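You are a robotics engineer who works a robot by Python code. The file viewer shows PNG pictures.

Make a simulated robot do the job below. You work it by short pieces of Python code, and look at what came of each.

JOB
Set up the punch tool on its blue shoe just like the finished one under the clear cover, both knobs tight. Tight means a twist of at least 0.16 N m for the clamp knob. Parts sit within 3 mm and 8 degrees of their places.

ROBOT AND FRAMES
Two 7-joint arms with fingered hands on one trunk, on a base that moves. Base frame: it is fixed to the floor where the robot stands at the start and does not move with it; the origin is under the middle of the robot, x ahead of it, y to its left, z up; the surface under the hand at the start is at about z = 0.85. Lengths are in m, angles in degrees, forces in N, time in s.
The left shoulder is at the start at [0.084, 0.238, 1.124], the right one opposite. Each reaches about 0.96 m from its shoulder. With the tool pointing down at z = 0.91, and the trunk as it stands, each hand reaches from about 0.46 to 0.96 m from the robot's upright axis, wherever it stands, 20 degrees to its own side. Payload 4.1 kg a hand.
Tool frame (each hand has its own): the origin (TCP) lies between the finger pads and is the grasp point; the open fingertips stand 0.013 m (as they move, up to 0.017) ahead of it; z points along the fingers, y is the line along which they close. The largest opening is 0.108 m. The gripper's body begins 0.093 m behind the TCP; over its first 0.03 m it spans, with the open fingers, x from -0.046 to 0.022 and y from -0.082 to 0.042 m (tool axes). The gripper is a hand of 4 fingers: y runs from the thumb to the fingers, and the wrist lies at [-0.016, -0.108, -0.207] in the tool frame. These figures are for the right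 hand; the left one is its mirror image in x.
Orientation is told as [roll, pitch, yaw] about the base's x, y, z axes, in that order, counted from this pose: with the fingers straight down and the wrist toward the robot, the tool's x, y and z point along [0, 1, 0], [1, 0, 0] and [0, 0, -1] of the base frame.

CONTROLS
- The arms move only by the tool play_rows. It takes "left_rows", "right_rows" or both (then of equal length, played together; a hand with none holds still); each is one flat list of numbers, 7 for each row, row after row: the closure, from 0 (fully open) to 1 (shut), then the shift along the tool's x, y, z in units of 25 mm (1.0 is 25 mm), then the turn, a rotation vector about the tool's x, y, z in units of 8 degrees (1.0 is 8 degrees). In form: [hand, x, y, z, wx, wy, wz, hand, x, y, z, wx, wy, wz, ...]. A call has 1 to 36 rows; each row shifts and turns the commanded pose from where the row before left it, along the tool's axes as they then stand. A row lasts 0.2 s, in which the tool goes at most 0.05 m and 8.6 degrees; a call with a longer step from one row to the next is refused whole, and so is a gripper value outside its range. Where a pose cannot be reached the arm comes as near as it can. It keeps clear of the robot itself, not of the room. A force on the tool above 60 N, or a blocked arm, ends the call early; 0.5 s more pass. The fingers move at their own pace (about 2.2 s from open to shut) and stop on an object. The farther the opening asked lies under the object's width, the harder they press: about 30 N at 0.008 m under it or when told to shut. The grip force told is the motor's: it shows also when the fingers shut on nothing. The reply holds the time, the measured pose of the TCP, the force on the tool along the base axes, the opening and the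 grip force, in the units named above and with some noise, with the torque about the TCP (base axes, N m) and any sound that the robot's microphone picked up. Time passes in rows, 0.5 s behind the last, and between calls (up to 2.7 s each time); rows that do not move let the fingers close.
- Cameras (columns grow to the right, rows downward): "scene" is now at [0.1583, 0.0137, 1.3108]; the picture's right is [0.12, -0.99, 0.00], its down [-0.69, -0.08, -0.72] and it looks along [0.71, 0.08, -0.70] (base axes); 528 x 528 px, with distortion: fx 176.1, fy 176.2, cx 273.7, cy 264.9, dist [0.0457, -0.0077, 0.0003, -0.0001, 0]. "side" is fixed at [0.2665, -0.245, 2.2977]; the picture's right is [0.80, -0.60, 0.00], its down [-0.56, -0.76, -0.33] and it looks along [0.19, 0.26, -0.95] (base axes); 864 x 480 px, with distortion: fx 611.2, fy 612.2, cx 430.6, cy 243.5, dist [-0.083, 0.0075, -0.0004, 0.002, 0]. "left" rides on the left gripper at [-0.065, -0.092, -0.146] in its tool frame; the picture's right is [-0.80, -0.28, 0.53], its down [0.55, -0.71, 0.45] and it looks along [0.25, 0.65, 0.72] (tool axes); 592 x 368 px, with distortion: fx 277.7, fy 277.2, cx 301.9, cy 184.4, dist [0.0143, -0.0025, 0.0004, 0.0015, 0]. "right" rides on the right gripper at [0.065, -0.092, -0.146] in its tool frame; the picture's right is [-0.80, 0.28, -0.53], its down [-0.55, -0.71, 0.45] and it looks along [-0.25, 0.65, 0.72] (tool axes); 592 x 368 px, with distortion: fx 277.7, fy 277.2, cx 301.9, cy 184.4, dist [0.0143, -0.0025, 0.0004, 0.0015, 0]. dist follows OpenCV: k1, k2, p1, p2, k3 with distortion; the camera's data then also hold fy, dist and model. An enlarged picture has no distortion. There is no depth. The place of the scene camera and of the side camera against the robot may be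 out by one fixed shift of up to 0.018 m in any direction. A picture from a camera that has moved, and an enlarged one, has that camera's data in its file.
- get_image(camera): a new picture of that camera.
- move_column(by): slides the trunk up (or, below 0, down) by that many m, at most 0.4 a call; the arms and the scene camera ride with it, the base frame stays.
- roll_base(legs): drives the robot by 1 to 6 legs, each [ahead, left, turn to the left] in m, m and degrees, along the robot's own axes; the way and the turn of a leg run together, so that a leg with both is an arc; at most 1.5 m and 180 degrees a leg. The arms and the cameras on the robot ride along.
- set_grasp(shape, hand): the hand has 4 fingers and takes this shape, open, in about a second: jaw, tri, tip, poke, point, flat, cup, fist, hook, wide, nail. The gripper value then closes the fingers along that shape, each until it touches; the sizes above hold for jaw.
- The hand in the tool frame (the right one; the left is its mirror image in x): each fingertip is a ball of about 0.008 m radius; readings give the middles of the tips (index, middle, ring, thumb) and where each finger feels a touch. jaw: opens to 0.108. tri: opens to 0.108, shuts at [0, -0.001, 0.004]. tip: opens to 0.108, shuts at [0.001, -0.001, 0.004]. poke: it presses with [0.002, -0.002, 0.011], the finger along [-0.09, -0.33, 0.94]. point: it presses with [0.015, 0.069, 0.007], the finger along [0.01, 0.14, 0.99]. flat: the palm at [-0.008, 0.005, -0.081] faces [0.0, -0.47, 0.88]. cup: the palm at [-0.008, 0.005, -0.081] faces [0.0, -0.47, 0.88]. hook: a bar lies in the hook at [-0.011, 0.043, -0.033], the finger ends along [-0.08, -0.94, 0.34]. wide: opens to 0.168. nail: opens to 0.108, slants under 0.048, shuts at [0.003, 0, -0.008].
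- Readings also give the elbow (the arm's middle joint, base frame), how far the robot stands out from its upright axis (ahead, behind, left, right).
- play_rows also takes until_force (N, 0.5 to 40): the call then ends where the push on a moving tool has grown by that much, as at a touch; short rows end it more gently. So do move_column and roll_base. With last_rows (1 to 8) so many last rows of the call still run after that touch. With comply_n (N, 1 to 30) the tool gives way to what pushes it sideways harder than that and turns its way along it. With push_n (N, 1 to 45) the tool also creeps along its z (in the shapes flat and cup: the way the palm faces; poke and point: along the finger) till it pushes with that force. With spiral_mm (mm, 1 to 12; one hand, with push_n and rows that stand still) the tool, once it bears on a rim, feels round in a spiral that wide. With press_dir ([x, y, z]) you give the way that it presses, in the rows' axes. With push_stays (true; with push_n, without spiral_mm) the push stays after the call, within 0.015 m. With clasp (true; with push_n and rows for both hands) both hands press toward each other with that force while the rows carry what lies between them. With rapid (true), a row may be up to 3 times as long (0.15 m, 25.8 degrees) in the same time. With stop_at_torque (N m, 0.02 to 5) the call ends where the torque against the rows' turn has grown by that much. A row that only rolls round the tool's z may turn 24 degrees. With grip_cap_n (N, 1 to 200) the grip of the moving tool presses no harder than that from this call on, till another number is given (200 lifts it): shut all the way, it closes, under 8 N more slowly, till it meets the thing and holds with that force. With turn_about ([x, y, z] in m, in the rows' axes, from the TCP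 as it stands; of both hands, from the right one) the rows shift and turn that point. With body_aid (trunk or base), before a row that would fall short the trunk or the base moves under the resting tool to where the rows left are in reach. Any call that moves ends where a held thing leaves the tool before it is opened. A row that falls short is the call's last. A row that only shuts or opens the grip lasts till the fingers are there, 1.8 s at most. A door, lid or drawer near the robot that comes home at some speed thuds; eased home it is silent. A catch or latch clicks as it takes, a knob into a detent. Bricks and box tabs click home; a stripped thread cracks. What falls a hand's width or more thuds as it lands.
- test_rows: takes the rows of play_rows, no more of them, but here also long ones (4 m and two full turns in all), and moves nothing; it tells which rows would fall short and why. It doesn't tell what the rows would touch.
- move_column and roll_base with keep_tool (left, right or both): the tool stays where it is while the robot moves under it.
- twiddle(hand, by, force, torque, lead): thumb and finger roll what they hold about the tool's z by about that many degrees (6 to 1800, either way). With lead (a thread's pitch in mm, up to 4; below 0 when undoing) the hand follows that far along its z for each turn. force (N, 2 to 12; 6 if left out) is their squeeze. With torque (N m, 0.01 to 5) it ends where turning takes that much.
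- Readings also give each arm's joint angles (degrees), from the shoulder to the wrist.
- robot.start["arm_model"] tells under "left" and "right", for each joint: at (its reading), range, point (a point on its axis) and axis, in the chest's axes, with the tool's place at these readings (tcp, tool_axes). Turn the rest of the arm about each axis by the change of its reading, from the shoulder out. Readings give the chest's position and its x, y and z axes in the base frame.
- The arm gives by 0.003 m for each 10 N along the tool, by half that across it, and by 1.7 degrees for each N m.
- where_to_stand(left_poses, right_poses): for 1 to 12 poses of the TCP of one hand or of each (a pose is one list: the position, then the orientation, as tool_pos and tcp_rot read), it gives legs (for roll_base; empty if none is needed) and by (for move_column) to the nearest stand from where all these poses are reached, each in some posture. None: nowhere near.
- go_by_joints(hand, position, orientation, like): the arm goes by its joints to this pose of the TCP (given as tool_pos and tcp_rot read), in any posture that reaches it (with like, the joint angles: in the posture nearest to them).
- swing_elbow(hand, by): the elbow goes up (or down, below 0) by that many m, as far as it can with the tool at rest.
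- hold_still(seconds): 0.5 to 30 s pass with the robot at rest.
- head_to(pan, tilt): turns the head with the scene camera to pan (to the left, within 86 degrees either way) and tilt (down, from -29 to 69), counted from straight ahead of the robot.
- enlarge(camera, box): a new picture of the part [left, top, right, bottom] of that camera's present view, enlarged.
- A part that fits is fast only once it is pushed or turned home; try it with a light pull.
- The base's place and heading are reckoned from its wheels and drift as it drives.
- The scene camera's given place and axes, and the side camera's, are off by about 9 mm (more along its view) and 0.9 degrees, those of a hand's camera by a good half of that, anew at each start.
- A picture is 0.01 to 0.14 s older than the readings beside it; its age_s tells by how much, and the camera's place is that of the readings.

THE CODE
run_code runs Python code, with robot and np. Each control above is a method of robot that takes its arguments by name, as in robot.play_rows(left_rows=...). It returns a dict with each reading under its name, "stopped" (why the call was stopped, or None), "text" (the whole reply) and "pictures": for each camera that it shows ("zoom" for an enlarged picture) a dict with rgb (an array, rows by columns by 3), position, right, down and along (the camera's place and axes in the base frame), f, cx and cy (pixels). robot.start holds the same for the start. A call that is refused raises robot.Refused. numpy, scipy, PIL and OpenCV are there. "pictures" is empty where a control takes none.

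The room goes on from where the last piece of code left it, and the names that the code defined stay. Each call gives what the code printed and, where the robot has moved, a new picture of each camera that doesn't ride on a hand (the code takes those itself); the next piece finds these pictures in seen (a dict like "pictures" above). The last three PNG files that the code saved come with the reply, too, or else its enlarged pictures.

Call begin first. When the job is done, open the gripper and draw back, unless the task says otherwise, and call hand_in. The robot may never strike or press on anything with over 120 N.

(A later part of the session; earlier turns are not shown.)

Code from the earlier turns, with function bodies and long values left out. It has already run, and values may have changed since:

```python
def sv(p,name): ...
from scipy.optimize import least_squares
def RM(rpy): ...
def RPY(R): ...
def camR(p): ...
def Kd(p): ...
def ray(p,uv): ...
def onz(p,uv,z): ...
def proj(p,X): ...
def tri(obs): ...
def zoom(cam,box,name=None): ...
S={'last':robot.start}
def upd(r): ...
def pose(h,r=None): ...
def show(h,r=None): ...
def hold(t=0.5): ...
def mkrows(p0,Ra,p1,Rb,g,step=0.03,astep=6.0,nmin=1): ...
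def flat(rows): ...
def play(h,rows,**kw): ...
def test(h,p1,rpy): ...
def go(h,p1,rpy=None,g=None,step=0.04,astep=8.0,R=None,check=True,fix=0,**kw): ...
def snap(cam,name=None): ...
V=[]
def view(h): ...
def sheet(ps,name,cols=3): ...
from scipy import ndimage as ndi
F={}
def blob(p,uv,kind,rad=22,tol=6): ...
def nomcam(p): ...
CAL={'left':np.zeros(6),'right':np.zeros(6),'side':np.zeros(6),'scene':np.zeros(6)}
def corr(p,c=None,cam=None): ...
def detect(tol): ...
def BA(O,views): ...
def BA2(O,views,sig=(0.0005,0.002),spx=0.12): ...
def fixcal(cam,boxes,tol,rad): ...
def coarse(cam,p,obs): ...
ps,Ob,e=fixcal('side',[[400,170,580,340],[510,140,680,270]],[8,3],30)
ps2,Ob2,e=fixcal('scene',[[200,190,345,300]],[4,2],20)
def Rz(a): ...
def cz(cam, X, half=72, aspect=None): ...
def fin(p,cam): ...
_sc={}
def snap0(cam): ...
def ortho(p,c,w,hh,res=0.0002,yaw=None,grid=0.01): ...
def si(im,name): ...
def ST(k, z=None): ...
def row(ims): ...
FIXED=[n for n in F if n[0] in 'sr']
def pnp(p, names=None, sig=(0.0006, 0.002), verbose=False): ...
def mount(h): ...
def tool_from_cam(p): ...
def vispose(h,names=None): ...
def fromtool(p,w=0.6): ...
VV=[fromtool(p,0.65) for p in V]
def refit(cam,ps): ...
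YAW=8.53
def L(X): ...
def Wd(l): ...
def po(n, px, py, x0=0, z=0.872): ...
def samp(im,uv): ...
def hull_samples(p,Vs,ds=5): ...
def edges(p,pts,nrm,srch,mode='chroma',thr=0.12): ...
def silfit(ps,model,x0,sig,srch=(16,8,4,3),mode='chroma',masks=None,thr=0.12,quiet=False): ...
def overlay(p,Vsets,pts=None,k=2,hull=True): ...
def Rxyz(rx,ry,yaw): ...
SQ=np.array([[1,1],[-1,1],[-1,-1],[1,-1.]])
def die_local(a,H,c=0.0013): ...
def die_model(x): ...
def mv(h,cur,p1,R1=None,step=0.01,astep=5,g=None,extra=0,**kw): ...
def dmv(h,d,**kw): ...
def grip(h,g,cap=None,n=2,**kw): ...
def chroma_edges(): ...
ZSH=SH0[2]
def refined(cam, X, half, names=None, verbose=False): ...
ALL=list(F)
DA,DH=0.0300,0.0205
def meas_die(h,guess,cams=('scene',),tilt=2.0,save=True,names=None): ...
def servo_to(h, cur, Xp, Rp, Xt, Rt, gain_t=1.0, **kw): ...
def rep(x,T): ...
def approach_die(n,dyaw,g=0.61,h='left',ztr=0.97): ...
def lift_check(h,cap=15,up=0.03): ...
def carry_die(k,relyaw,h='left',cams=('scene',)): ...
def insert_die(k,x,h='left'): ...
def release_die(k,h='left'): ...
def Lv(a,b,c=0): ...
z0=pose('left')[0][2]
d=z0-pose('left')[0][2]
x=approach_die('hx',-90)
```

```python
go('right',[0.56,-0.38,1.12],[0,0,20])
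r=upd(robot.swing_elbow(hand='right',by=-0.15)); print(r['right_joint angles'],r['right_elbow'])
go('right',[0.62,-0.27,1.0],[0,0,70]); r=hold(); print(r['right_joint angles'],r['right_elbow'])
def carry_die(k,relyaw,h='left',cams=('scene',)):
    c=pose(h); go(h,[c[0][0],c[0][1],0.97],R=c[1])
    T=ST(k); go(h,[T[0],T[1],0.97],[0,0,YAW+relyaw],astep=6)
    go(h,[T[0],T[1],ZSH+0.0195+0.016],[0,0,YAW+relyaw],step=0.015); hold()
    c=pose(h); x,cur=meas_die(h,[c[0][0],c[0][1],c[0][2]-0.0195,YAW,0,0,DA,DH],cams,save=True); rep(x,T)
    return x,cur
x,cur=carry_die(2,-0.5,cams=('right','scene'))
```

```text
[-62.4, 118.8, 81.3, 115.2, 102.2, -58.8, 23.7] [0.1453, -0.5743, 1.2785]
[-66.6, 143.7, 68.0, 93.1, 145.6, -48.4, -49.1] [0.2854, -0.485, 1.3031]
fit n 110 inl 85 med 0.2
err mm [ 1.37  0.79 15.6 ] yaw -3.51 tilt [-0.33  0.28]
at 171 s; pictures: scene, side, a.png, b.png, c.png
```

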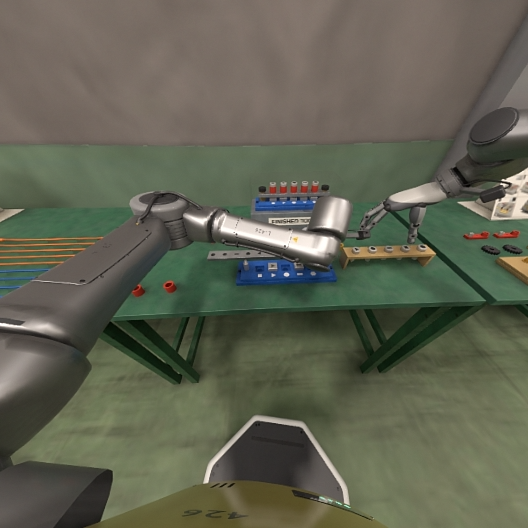

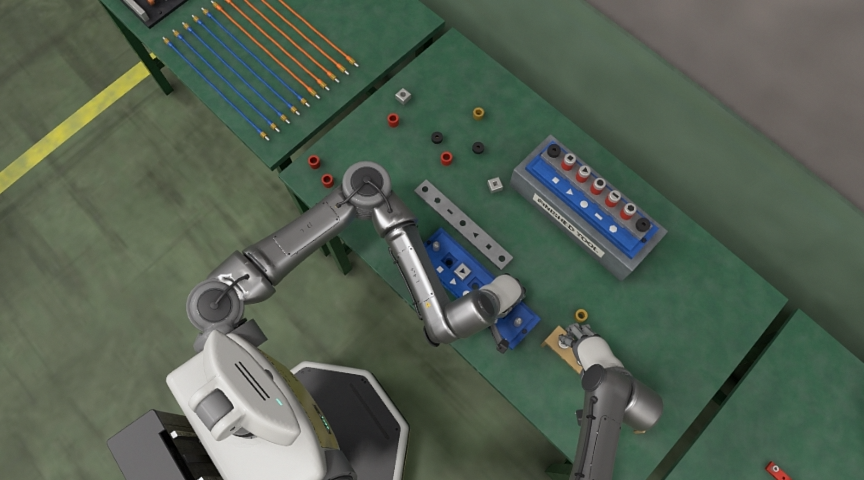

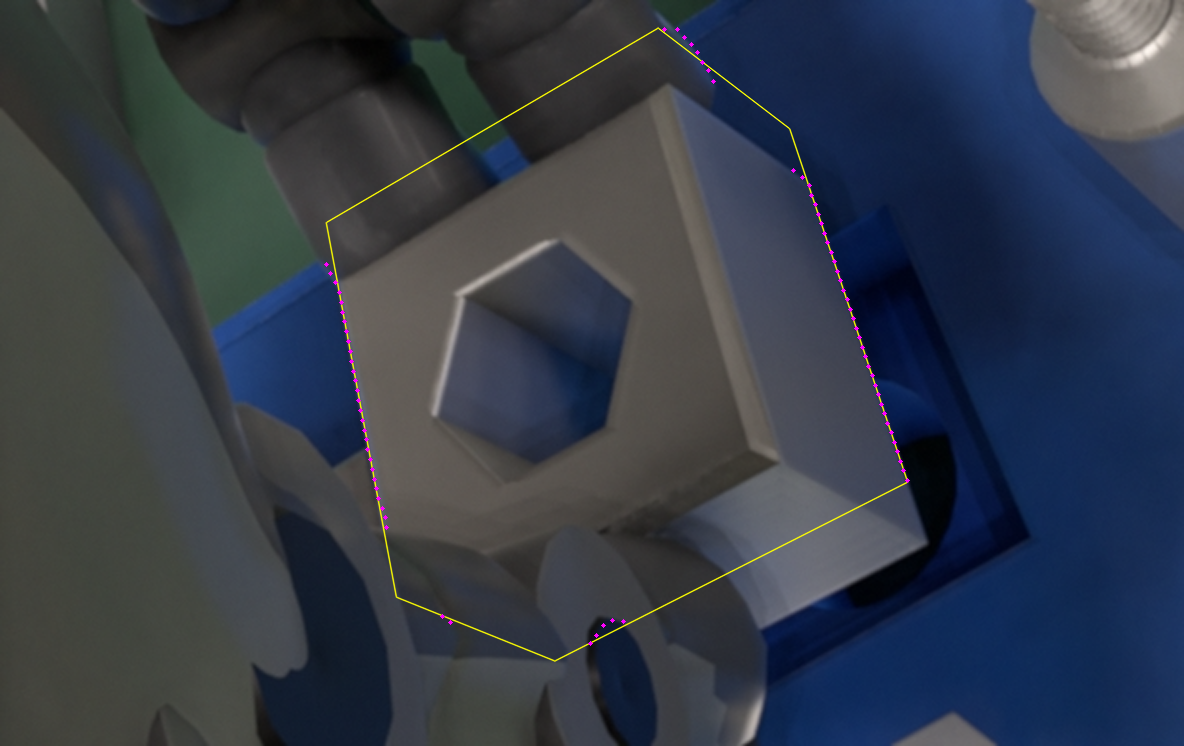

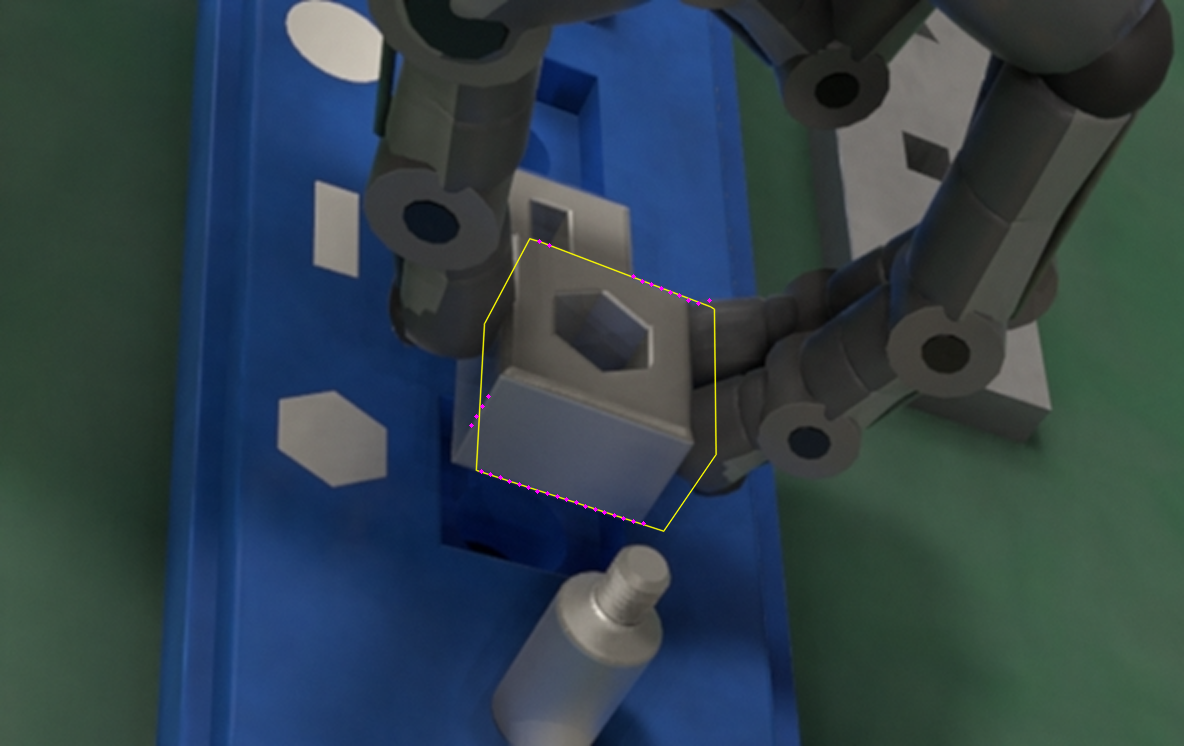

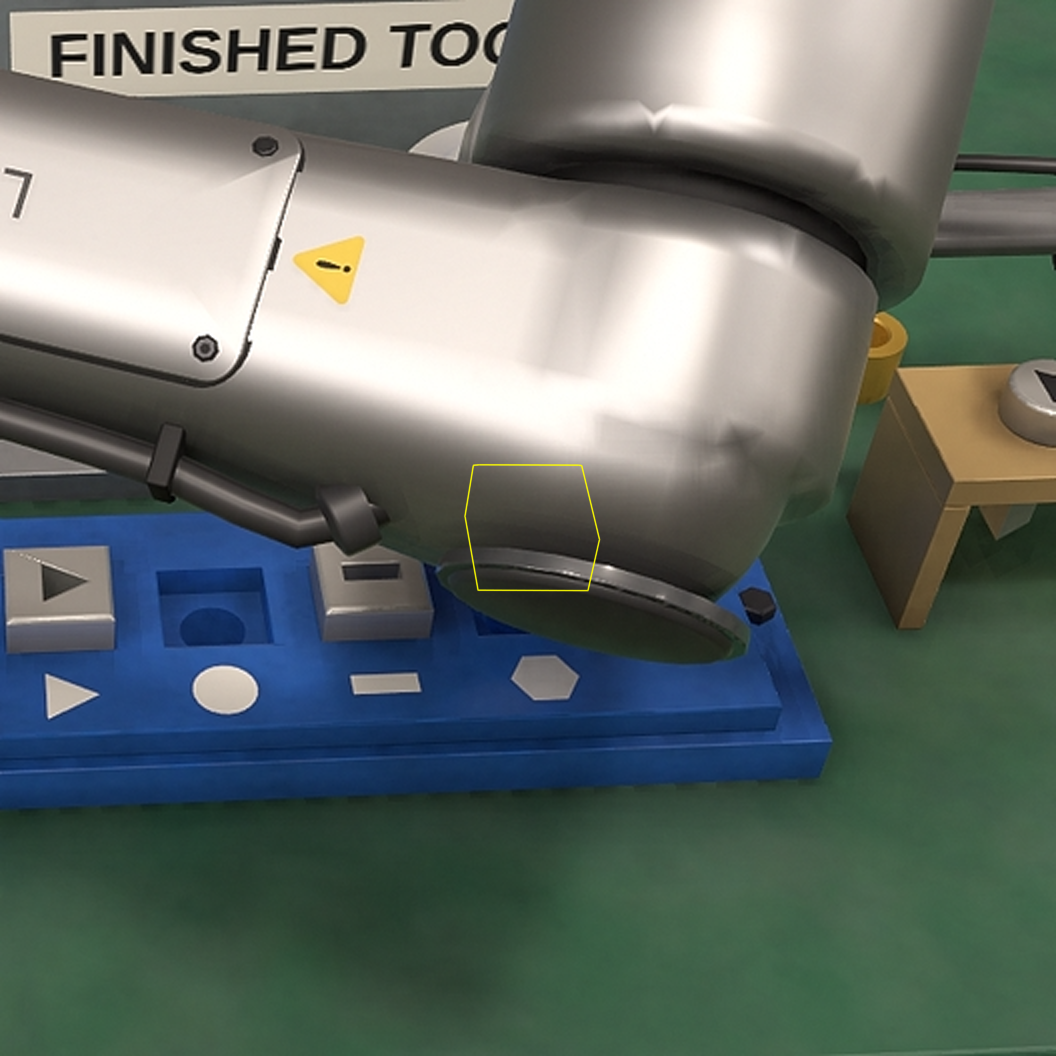

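```python
def blob(p,uv,kind,rad=22,tol=6):
    im=p['rgb'].astype(float);H,W=im.shape[:2];u,v=int(round(uv[0])),int(round(uv[1]))
    if not(3<u<W-3 and 3<v<H-3): return None
    x0,x1,y0,y1=max(0,u-rad),min(W,u+rad+1),max(0,v-rad),min(H,v+rad+1)
    c=im[y0:y1,x0:x1]
    ch=c[...,0] if kind=='w' else -c[...,0]
    yy,xx=np.mgrid[y0:y1,x0:x1];d=np.hypot(xx-uv[0],yy-uv[1])
    g=ndi.gaussian_filter(ch,0.7)
    k=np.argmax(np.where(d<=tol,g,-1e9));fg=g.flat[k]
    if kind=='w':
        if fg<70: return None
        th=fg*0.6
    else:
        if fg<-75: return None
        th=(fg-120)/2
    lab,n=ndi.label(ch>th);l=lab.flat[k]
    if l==0: return None
    m=lab==l
    if m[0].any() or m[-1].any() or m[:,0].any() or m[:,-1].any(): return None
    md=ndi.binary_dilation(m,iterations=3);ring=ndi.binary_dilation(md,iterations=1)&~md
    bg=np.median(ch[ring]); 
    if np.percentile(np.abs(ch[ring]-bg),85)>22: return None
    if kind=='w' and np.mean(c[...,2][ring]>1.4*c[...,0][ring])<0.97: return None
    fgv=np.median(ch[m])
    al=np.clip((ch-bg)/(fgv-bg),0,1)*md; al=np.clip((al-0.2)/0.6,0,1)
    return np.array([(al*xx).sum()/al.sum(),(al*yy).sum()/al.sum()])
def pnp(p,names=None,sig=(0.0006,0.002),verbose=False):
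    names=names or FIXED
    Ob=[]
    for n in names:
        Xc=camR(p).T@(F[n]-p['position'])
        if Xc[2]<0.05 or abs(Xc[0]/Xc[2])>1.6 or abs(Xc[1]/Xc[2])>1.6: continue
        uv=proj(p,F[n])[0]; b=blob(p,uv,'d' if n[0]=='p' else 'w',tol=3,rad=int(max(12,0.016*p['f']/Xc[2]+8)))
        if b is not None and np.linalg.norm(b-uv)<4: Ob.append((n,b))
    S['pnp_'+p['h']]=[n for n,_ in Ob]
    if len(Ob)<1: return p,np.zeros(6),0
    Xs=np.array([F[n] for n,_ in Ob]);B=np.array([b for _,b in Ob])
    wt=np.array([1.0 if n[0]=='s' else 0.5 for n,_ in Ob])[:,None]
    def res(c):
        e=((proj(corr(p,c),Xs)-B)*wt).ravel()/0.08
        e=np.sign(e)*np.sqrt(2*(np.sqrt(1+e**2/2.25)-1)*2.25)
        return np.r_[e,c[:3]/sig[0],c[3:]/sig[1]]
    s=least_squares(res,np.zeros(6),x_scale=0.001)
    if verbose: print(p['h'],[n for n,_ in Ob],s.x*1000,np.abs(proj(corr(p,s.x),Xs)-B).max())
    return corr(p,s.x),s.x,len(Ob)
def multifit(ps,model,x0,sig,d=0.002,score=0.6,**kw):
    best=None
    for dx,dy in [(0,0),(d,0),(-d,0),(0,d),(0,-d)]:
        g=np.array(x0,float); g[:3]+=Lv(dx,dy)
        try: x=silfit(ps,model,g,sig,quiet=True,**kw)
        except Exception as ex: continue
        sc_=np.exp(-(S['fite']/score)**2).sum()
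        if best is None or sc_>best[0]: best=(sc_,x)
    return best[1]
def pocket(k): return np.c_[SQ*0.0153,np.zeros(4)]@Rz(YAW).T+ST(k)
def meas_die(h,guess,cams=('scene',),tilt=2.0,save=True,names=None,k=None):
    names=names or ALL
    Xd=np.array(guess[:3])+[0,0,0.01]
    ps=[refined(h,Xd,68,names,True)]+[refined(c,Xd,44 if c=='scene' else 60,names,True) for c in cams]
    g=np.array(guess,float); g[4:6]=0; g[6:8]=DA,DH
    x=multifit(ps[:1],die_model,g,[.002,.002,.001,2,1,1,0,0],thr=0.07,srch=(20,12,6,4))
    x[4:6]=0
    x=silfit(ps,die_model,x,[.003,.003,.003,3,tilt,tilt,0,0],thr=0.07,srch=(8,4,3))
    if save:
        for p,D,nm in zip(ps,S['fitD'],'abc'): si(overlay(p,[die_model(x)]+([pocket(k)] if k is not None else []),D[5]),nm+'.png')
    return x,tool_from_cam(ps[0])
c=pose('left'); x,cur=meas_die('left',[c[0][0]-0.002,c[0][1],c[0][2]-0.0195,YAW-2,0,0,DA,DH],('right',),k=2); rep(x,ST(2))
```

```text
left ['s_ci', 's_sl', 's_hx', 'p_ci', 'p_sl', 'p_hx'] [-0.6849  0.3886 -0.598  -0.4024  0.3151 -0.7572] 0.3316463294644336
right ['s_sq', 's_hx'] [ 0.3889 -0.6632 -1.0337  1.3337 -0.4187 -0.4625] 0.08481068509425427
fit n 157 inl 130 med 0.28
err mm [-3.17  1.05 15.47] yaw -3.26 tilt [-1.24  0.51]
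at 171 s; pictures: a.png, b.png
```

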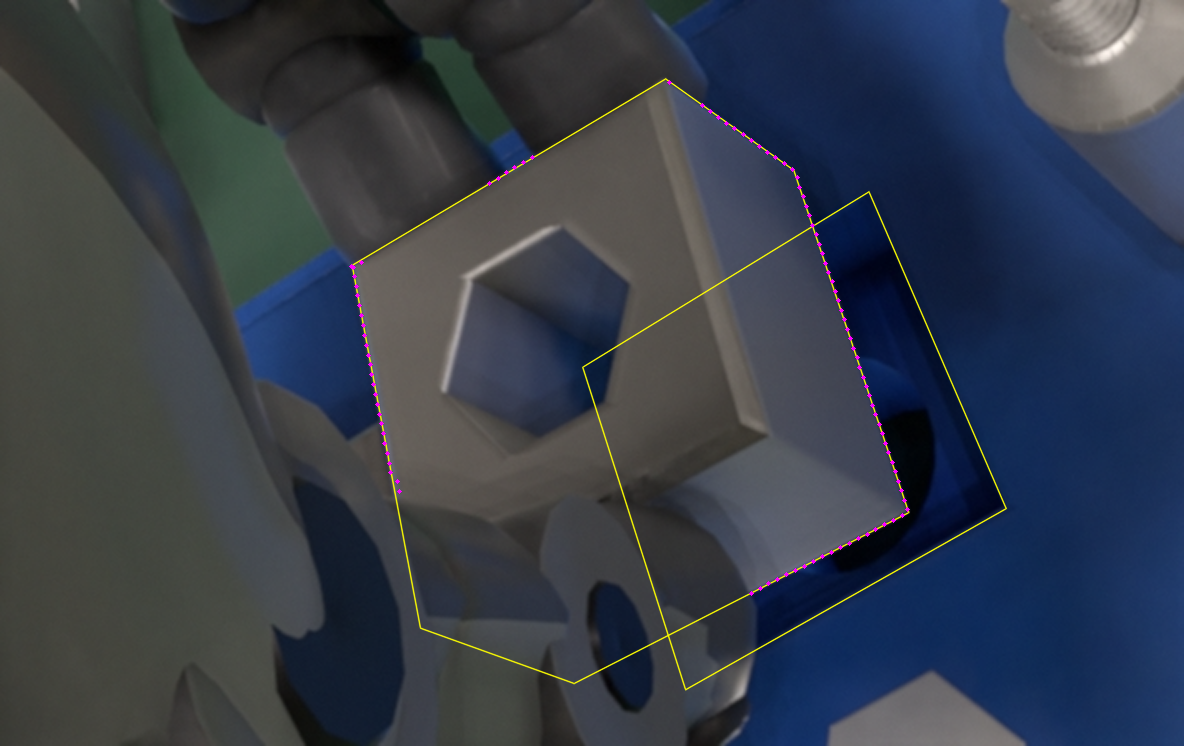

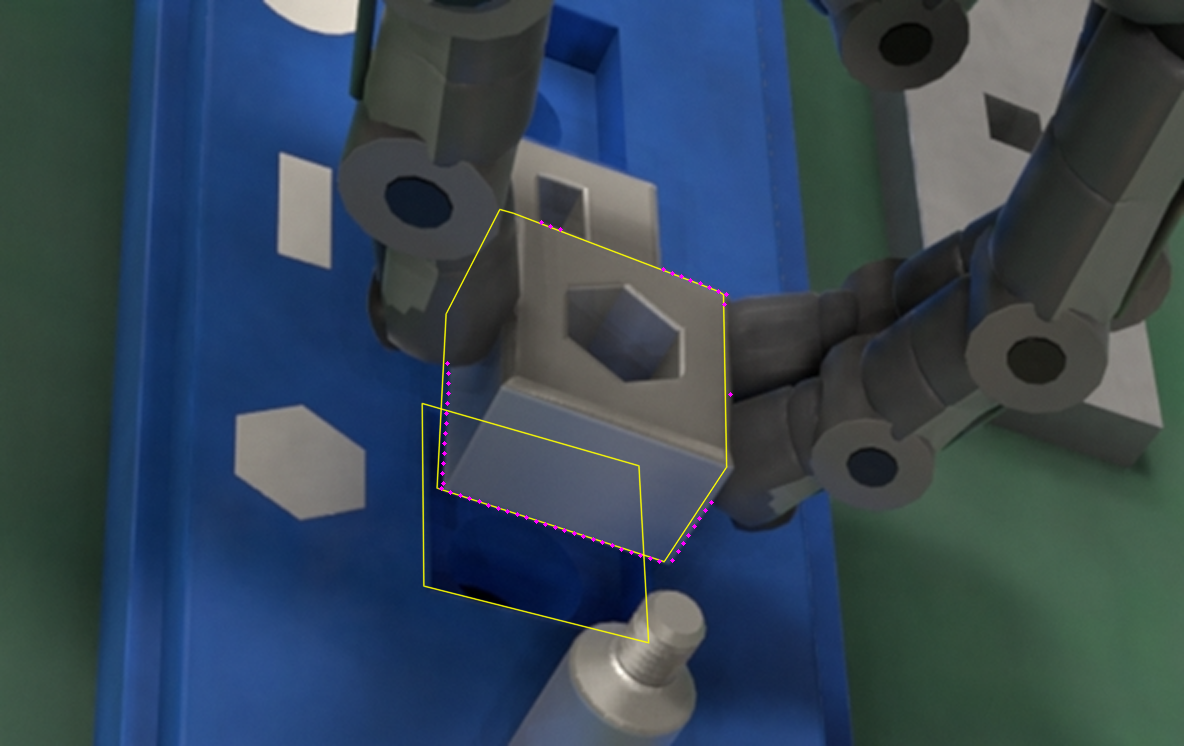

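```python
def meas_die(h,guess,cams=('scene',),tilt=2.0,save=True,names=None,k=None):
    names=names or ALL
    Xd=np.array(guess[:3])+[0,0,0.01]
    ps=[refined(h,Xd,68,names,True)]+[refined(c,Xd,44 if c=='scene' else 60,names,True) for c in cams]
    g=np.array(guess,float); g[4:6]=0; g[6:8]=DA,DH
    x=multifit(ps[:1],die_model,g,[.002,.002,.001,2,1,1,0,0],thr=0.07,srch=(20,12,6,4))
    x[4:6]=0
    x=silfit(ps,die_model,x,[.003,.003,.003,3,tilt,tilt,0.0003,0.0003],thr=0.07,srch=(14,10,6,4,3)); print('size',x[6:]*1000)
    if save:
        for p,D,nm in zip(ps,S['fitD'],'abc'): si(overlay(p,[die_model(x)]+([pocket(k)] if k is not None else []),D[5]),nm+'.png')
    return x,tool_from_cam(ps[0])
x,cur=meas_die('left',x,('right',),k=2,save=False); rep(x,ST(2))
Tt=ST(2,ZSH+0.003)
servo_to('left',cur,x[:3],Rxyz(x[4],x[5],x[3]),Tt,Rz(YAW),gain_t=0.6,step=0.004,extra=1)
x,cur=meas_die('left',[*Tt,YAW,0,0,DA,DH],('right',),k=2); rep(x,Tt); show('left')
```

```text
left ['s_ci', 's_sl', 's_hx', 'p_ci', 'p_sl', 'p_hx'] [-0.6849  0.3886 -0.598  -0.4024  0.3151 -0.7572] 0.3316463294644336
right ['s_sq', 's_hx'] [ 0.3889 -0.6632 -1.0337  1.3337 -0.4187 -0.4625] 0.08481068509425427
fit n 157 inl 129 med 0.14
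size [29.9432 20.7471]
err mm [-3.14  1.04 15.29] yaw -3.33 tilt [-1.44  0.63]
left ['s_ci', 's_sl', 'p_sl'] [ 0.0784 -0.5207 -1.2744 -0.4489 -0.0428 -0.2758] 0.12267378317091016
right ['s_sq', 's_tr', 's_hx'] [ 0.3484 -0.7113 -0.9284  1.2075 -0.2943 -0.2503] 0.16703588258215518
fit n 152 inl 124 med 0.13
size [30.0411 20.5993]
err mm [-1.84 -0.33  0.99] yaw -0.04 tilt [-1.55  0.84]
left pos [0.6002, -0.0716, 0.8991] rot [0.4, 0.0, 11.4] F [0.5, -0.5, -1.6] T [0.0, -0.01, 0.0] w 0.024 gf 14.8 stopped: None
at 173 s; pictures: scene, side, a.png, b.png
```

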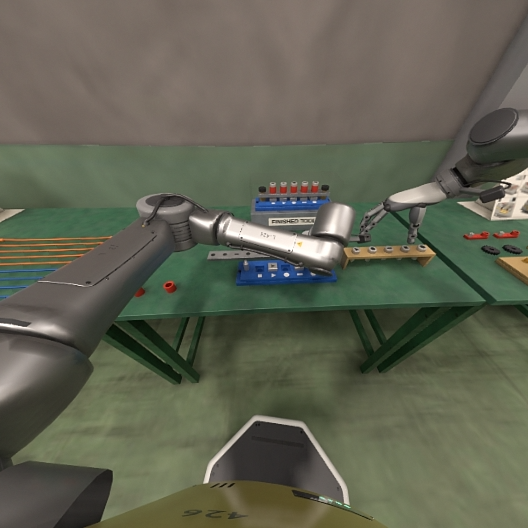

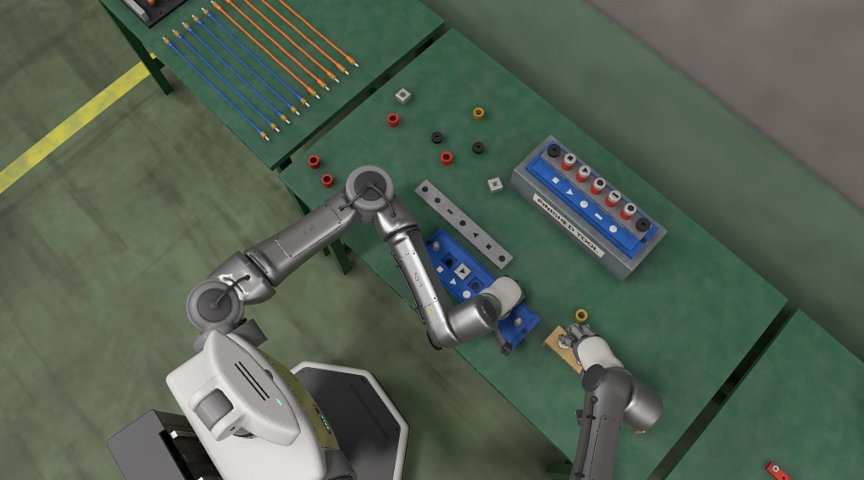

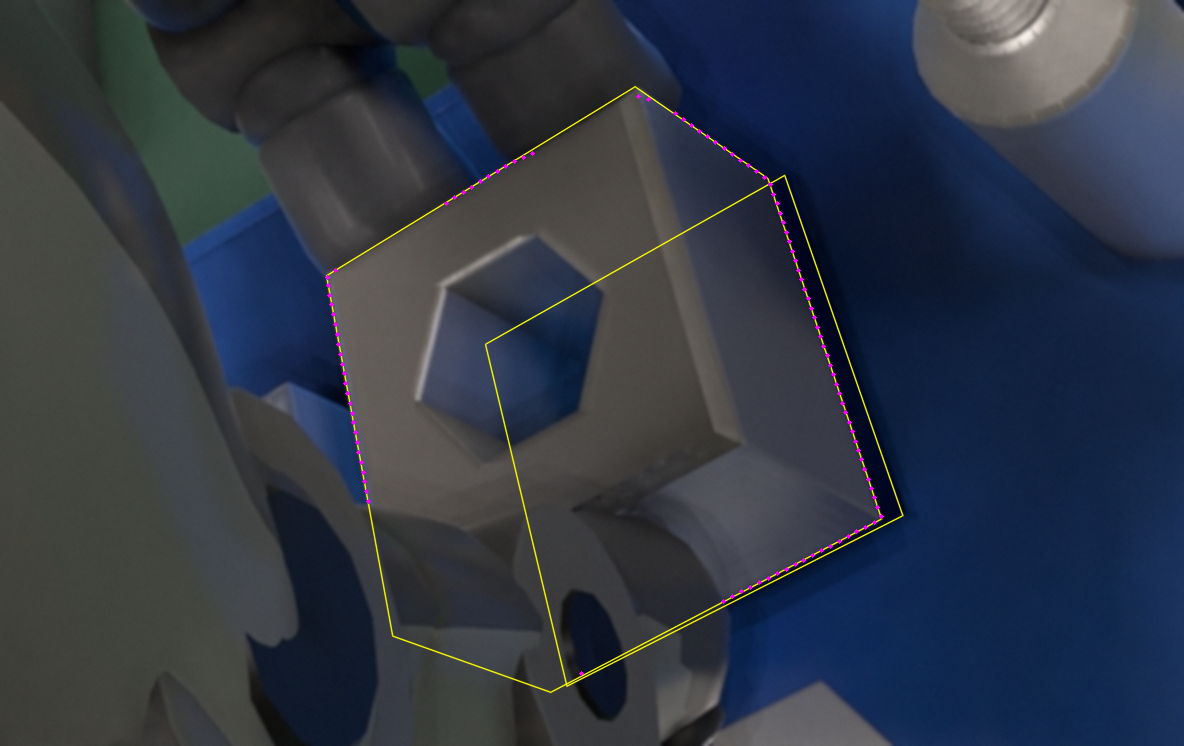

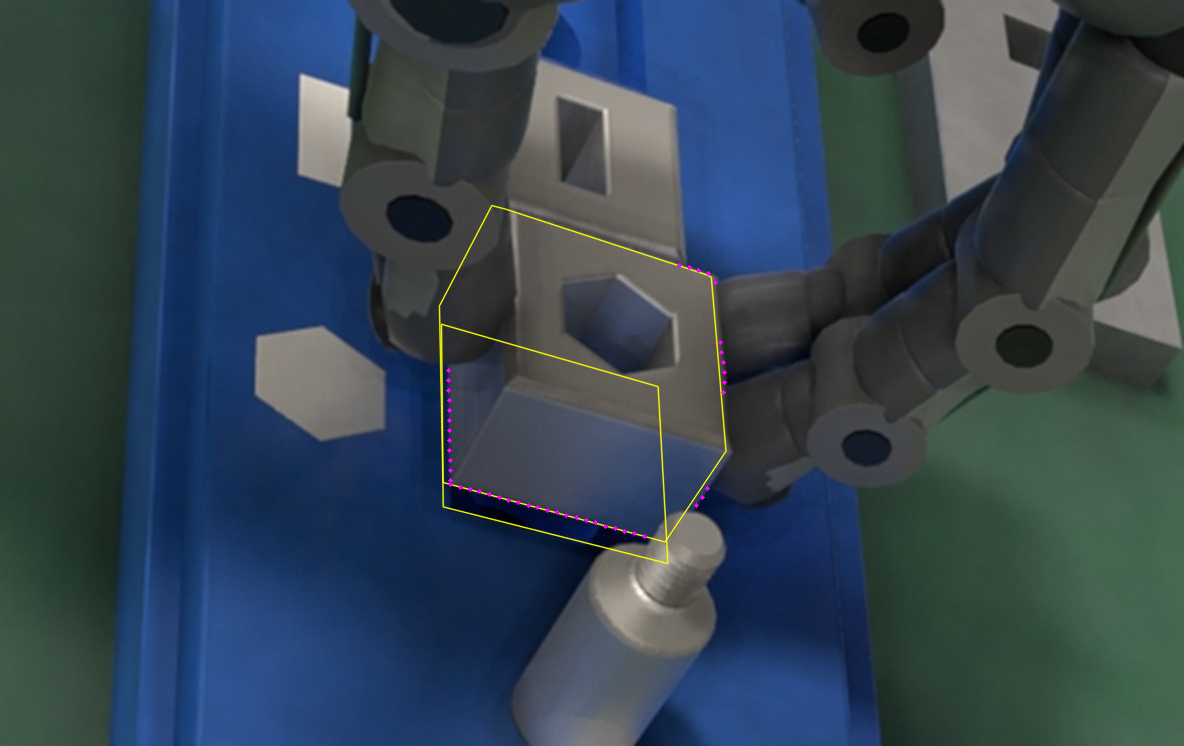

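```python
for cam,n in [('right','s_hx'),('right','s_sq'),('left','s_sl'),('left','s_ci')]:
    raw=snap0(cam); b=blob(raw,proj(raw,F[n])[0],'w',rad=35,tol=3)
    if b is None: print('none'); continue
    for half in [60,100,140]:
        z=cz(cam,F[n],half); bz=blob(z,proj(z,F[n])[0],'w',rad=int(0.017*z['f']/np.linalg.norm(F[n]-z['position']))+10,tol=6)
        if bz is None: print('none z'); continue
        o,v=ray(z,bz); print(cam,n,half,z['rgb'].shape,z['f'],z['cx'],z['cy'],b,proj(raw,o+v*0.3)[0]-b)
```

```text
right s_hx 60 (373, 592, 3) 1372.5 734.7 527.2 [212.8516 116.5766] [0.4656 0.3328]
right s_hx 100 (373, 592, 3) 824.3 559.1 391.0 [212.8516 116.5766] [0.3664 0.2648]
right s_hx 140 (373, 592, 3) 589.5 483.6 332.4 [212.8516 116.5766] [0.208  0.1654]
right s_sq 60 (373, 592, 3) 1374.3 730.0 911.8 [214.4385  28.6006] [0.2507 0.2898]
right s_sq 100 (373, 592, 3) 824.6 556.1 549.0 [214.4385  28.6006] [0.1922 0.2134]
right s_sq 140 (373, 592, 3) 589.5 481.5 392.7 [214.4385  28.6006] [0.1308 0.1773]
left s_sl 60 (373, 592, 3) 1372.5 458.4 -486.7 [268.7841 320.6928] [0.7242 0.0994]
left s_sl 100 (373, 592, 3) 823.6 393.6 -172.9 [268.7841 320.6928] [0.5693 0.1009]
left s_sl 140 (373, 592, 3) 588.9 365.7 -17.3 [268.7841 320.6928] [ 0.4752 -0.0068]
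left s_ci 60 (373, 592, 3) 1374.3 700.2 -533.8 [220.8942 343.6509] [0.3488 0.4443]
left s_ci 100 (373, 592, 3) 824.6 538.3 -173.0 [220.8942 343.6509] [0.2812 0.3594]
left s_ci 140 (373, 592, 3) 589.3 468.8 -17.5 [220.8942 343.6509] [0.2231 0.2706]
at 173 s; pictures: 424_zoom.png, 425_zoom.png, 426_zoom.png
```

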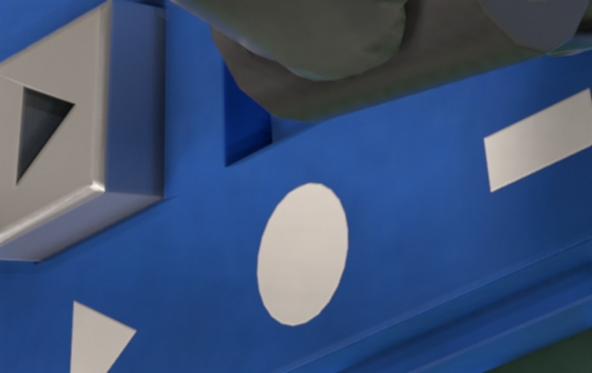

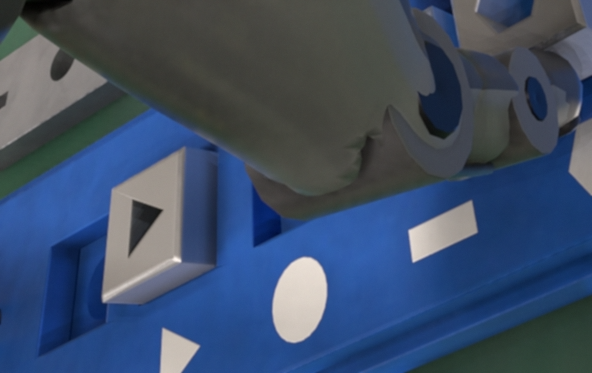

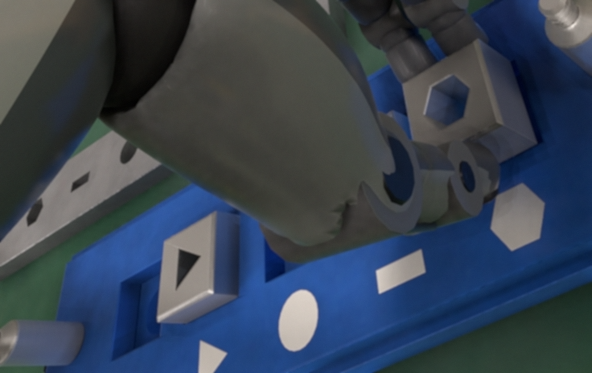

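```python
def Kd(p):
    K=np.array([[p['f'],0,p['cx']-0.5],[0,p.get('fy',p['f']),p['cy']-0.5],[0,0,1.]])
    return K,np.array(p.get('dist',np.zeros(5)),float)
_blob0=blob
def blob(p,uv,kind,rad=22,tol=6):
    im=p['rgb'].astype(float);H,W=im.shape[:2];u,v=int(round(uv[0])),int(round(uv[1]))
    if not(3<u<W-3 and 3<v<H-3): return None
    x0,x1,y0,y1=max(0,u-rad),min(W,u+rad+1),max(0,v-rad),min(H,v+rad+1)
    c=im[y0:y1,x0:x1]
    ch=c[...,0] if kind=='w' else -c[...,0]
    yy,xx=np.mgrid[y0:y1,x0:x1];d=np.hypot(xx-uv[0],yy-uv[1])
    g=ndi.gaussian_filter(ch,0.7)
    k=np.argmax(np.where(d<=tol,g,-1e9));fg=g.flat[k]
    if kind=='w':
        if fg<70: return None
        th=fg*0.6
    else:
        if fg<-75: return None
        th=(fg-120)/2
    lab,n=ndi.label(ch>th);l=lab.flat[k]
    if l==0: return None
    m=lab==l
    if m[0].any() or m[-1].any() or m[:,0].any() or m[:,-1].any(): return None
    md=ndi.binary_dilation(m,iterations=2);ring=ndi.binary_dilation(md,iterations=1)&~md
    bg=np.median(ch[ring]); 
    if np.percentile(np.abs(ch[ring]-bg),85)>22: return None
    if kind=='w' and np.mean(c[...,2][ring]>1.3*c[...,0][ring])<0.97: return None
    A=np.stack([np.ones_like(ch),xx-u,yy-v],-1)
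    mi=ndi.binary_erosion(m,iterations=2)
    def plane(mm,lam): 
        a=A[mm]; return A@np.linalg.solve(a.T@a+np.diag([0,lam,lam]),a.T@ch[mm])
    fgv=plane(mi,10.) if mi.sum()>12 else np.percentile(ch[m],70)
    bgv=plane(ring,10.)
    al=np.clip((ch-bgv)/(fgv-bgv),0,1)*md; al=np.clip((al-0.15)/0.7,0,1)
    return np.array([(al*xx).sum()/al.sum(),(al*yy).sum()/al.sum()])
Fold={k:v.copy() for k,v in F.items()}
O=detect(4); print(len(O))
x,names,e,sdv=BA2(O,VV,sig=(0.0006,0.0006),spx=0.07)
print(np.sqrt((e**2).mean()),np.median(np.abs(e)),x[:12]); nv=len(V)
CAL['left'],CAL['right']=x[:6],x[6:12]; F.update(dict(zip(names,x[12+6*nv:].reshape(-1,3))))
for n in names: print(n,F[n],(F[n]-Fold[n])*1000)
refit('side',ps); refit('scene',ps2); _sc.clear()
Q=np.array([F['s_'+n] for n in ['sq','tr','ci','sl','hx']]); d=np.polyfit(np.arange(5),Q,1)[0]; PITCH=np.linalg.norm(d); YAW=np.degrees(np.arctan2(d[1],d[0]))+90; print(PITCH,YAW)
SH0=Q.mean(0)+Rz(YAW)@[0.0318,0,0]; ZSH=SH0[2]; print(SH0)
pS1=fin(zoom('side',[402,225,500,300]),'side')
Tt=ST(2,ZSH+0.003)
x,cur=meas_die('left',[*Tt,YAW,0,0,DA,DH],('right',),k=2); rep(x,Tt); show('left')
pc=refined('scene',ST(-1),44,ALL,True); pr_=refined('right',ST(-1),60,ALL)
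si(np.hstack([ortho(pS1,ST(-2),0.05,0.05,res=0.0001,grid=0.005),ortho(pc,ST(-2),0.05,0.05,res=0.0001,grid=0.005),ortho(pc,ST(0),0.05,0.05,res=0.0001,grid=0.005)]),'c.png')
```

```text
193
0.050770662697240954 0.033023535932571235 [ 0.0066  0.0015  0.0061 -0.0001 -0.0018 -0.0091  0.0008 -0.0007 -0.0014 -0.0006 -0.0051  0.0012]
p_ci [0.6623 0.1602 0.8616] [0.0591 0.0099 0.1407]
p_e1 [0.6818 0.0302 0.8616] [ 0.1658 -0.0376 -0.2122]
p_hx [0.6492 0.2468 0.8615] [0.0983 0.3695 0.024 ]
p_sl [0.6556 0.2034 0.8618] [-0.4721 -0.4242  0.5633]
p_sq [0.6752 0.0735 0.8616] [ 0.0163 -0.0768  0.0104]
p_tr [0.6687 0.1167 0.8615] [ 0.0115  0.0499 -0.0701]
r_ci [ 0.8887 -0.0016  0.9652] [ 0.621  -0.1598 -0.2276]
r_hx [ 0.9016 -0.0882  0.9653] [ 0.7758 -0.4466 -0.4166]
r_sl [ 0.8952 -0.0448  0.9654] [ 0.3872 -0.2508 -0.1544]
r_sq [0.8755 0.0851 0.9653] [ 0.4241 -0.0226 -0.1325]
r_tr [0.8821 0.0417 0.9653] [ 0.4187 -0.0483 -0.1535]
s_ci [0.5551 0.0087 0.8755] [-0.0242  0.0101 -0.1209]
s_hx [ 0.5681 -0.0779  0.8755] [-0.0049  0.0133 -0.1379]
s_sl [ 0.5617 -0.0345  0.8755] [-0.0175  0.0049 -0.1427]
s_sq [0.5421 0.0954 0.8755] [-0.0527  0.0062 -0.0276]
s_tr [0.5486 0.052  0.8755] [-0.0387  0.0238 -0.0722]
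side 23 [-0.0013  0.0018  0.0266  0.0099 -0.0013  0.0067] 0.09549786322922395
scene 16 [0.0013 0.0032 0.0081 0.0001 0.011  0.0124] 0.05700248215454377
0.04380045053698002 8.546861709211043
[0.5866 0.0135 0.8755]
left ['s_ci', 's_sl', 's_hx', 'p_sl'] [-0.1855 -0.1092 -0.442  -0.0473 -0.2768 -0.3161] 0.17176973569377196
right ['s_sq', 's_tr', 's_hx', 'r_sq'] [-0.1366 -0.993  -0.6468  0.9684 -0.1172 -0.3786] 0.1280485162902778
fit n 152 inl 138 med 0.14
size [30.0219 20.6749]
err mm [-1.44  0.36  0.82] yaw -0.03 tilt [-1.54  0.84]
left pos [0.6002, -0.0716, 0.8991] rot [0.4, 0.0, 11.4] F [0.5, -0.5, -1.6] T [0.0, -0.01, 0.0] w 0.024 gf 14.8 stopped: None
scene ['s_sq', 's_tr', 's_ci', 's_sl', 'p_ci', 'p_sl', 'p_hx', 'r_sq', 'r_tr', 'r_ci', 'r_sl', 'r_hx'] [ 0.079   0.0662  0.0288  0.181  -0.0603  0.1657] 0.0969394688771672
at 173 s; pictures: a.png, b.png, c.png
```

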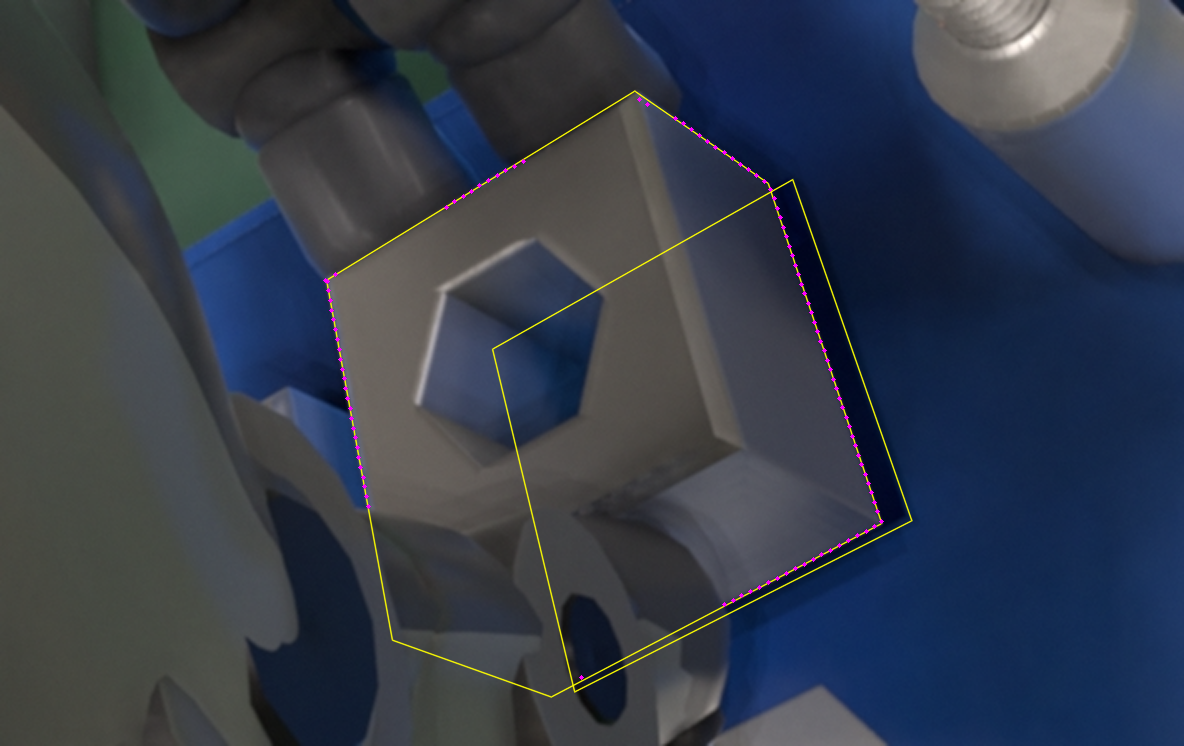

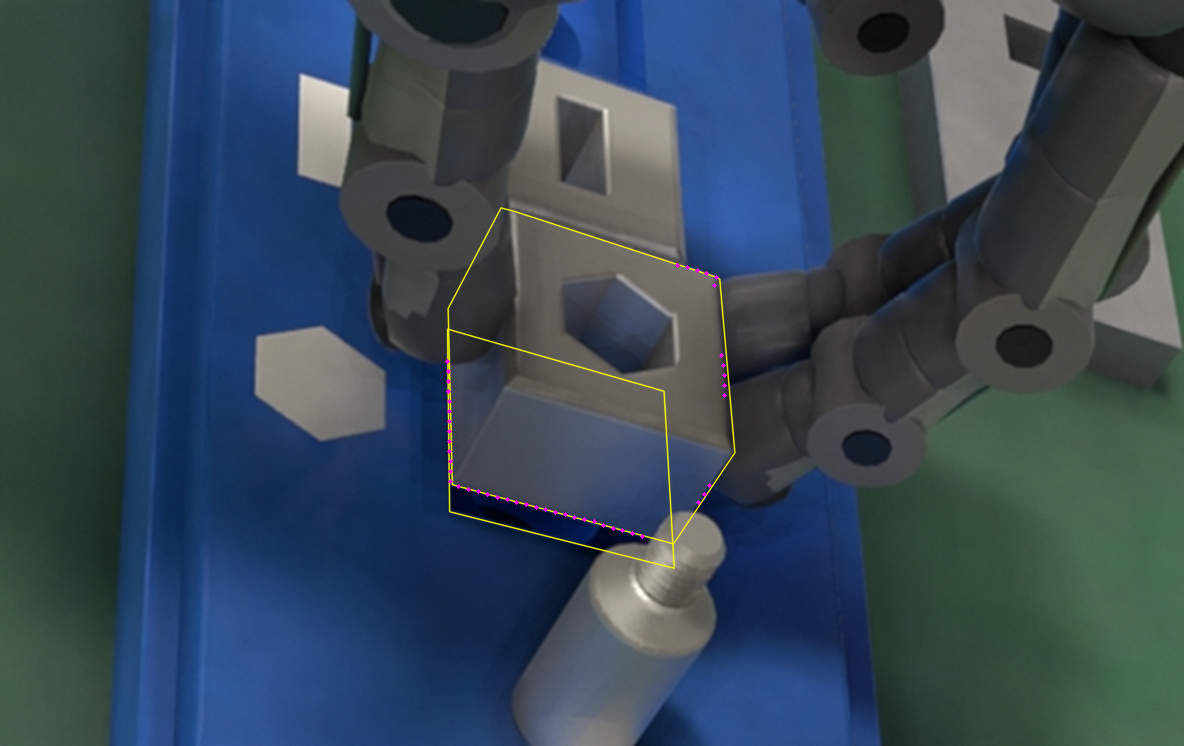

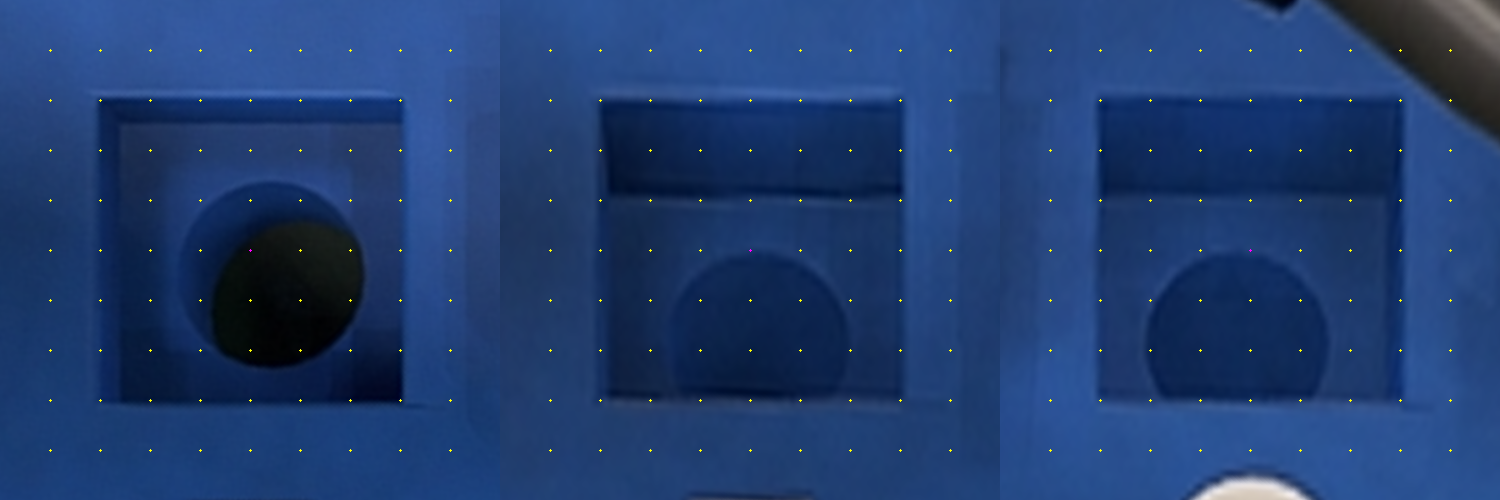

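```python
def align_insert_die(k,x,cur,h='left',cams=('right',),tries=4):
    for t in range(tries):
        Tt=ST(k,ZSH+0.0018)
        for it in range(3):
            if np.abs(Rz(YAW).T@(x[:3]-Tt))[:2].max()<0.0003 and abs(x[3]-YAW)<0.4 and np.abs(x[4:6]).max()<1.2 and x[2]<ZSH+0.004: break
            gx=Tt.copy(); 
            if np.linalg.norm((x[:3]-Tt)[:2])<0.0009: gx[:2]=Tt[:2]+0.25*(x[:2]-Tt[:2])
            servo_to(h,cur,x[:3],Rxyz(x[4],x[5],x[3]),gx,Rz(YAW),gain_t=0.7 if np.abs(x[4:6]).max()>0.8 else 0,step=0.003,extra=1)
            x,cur=meas_die(h,[*Tt,YAW,0,0,DA,DH],cams,k=k); rep(x,Tt)
        z0=cur[0][2]; e=x[2]-ZSH
        r=dmv(h,[0,0,-(e+0.008)],step=0.001,until_force=3.5); show(h)
        depth=z0-pose(h)[0][2]-e; print('depth',depth*1000)
        if depth>0.003: return True
        dmv(h,[0,0,0.0015],step=0.001)
        x,cur=meas_die(h,[*Tt,YAW,0,0,DA,DH],cams,k=k); rep(x,Tt)
    return False
_pnp=pnp
def pnp(p,names=None,sig=(0.0006,0.002),verbose=False): return _pnp(p,names,sig,False)
ok=align_insert_die(2,x,cur,tries=2)
if ok: release_die(2)
```

```text
fit n 161 inl 150 med 0.12
size [29.9972 20.524 ]
err mm [ 0.33 -0.17  0.35] yaw 0.02 tilt [-0.1  -0.19]
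fit n 160 inl 145 med 0.15
size [30.0224 20.4433]
err mm [-0.36 -0.53 -0.15] yaw 0.05 tilt [-0.38 -0.  ]
fit n 161 inl 146 med 0.12
size [30.0525 20.4315]
err mm [-0.46  0.27 -0.5 ] yaw 0.23 tilt [-0.3   0.18]
left pos [0.6012, -0.0719, 0.8896] rot [1.4, -1.0, 11.3] F [0.2, -0.1, 0.9] T [-0.03, 0.04, -0.01] w 0.0241 gf 14.9 stopped: stopped in row 10 (left hand): the force on the tool changed by as much as was asked; the commanded pose now lies on the row's line, as far along as the tool got
depth 5.887121184948052
at 181 s; pictures: scene, side, b.png, a.png
```

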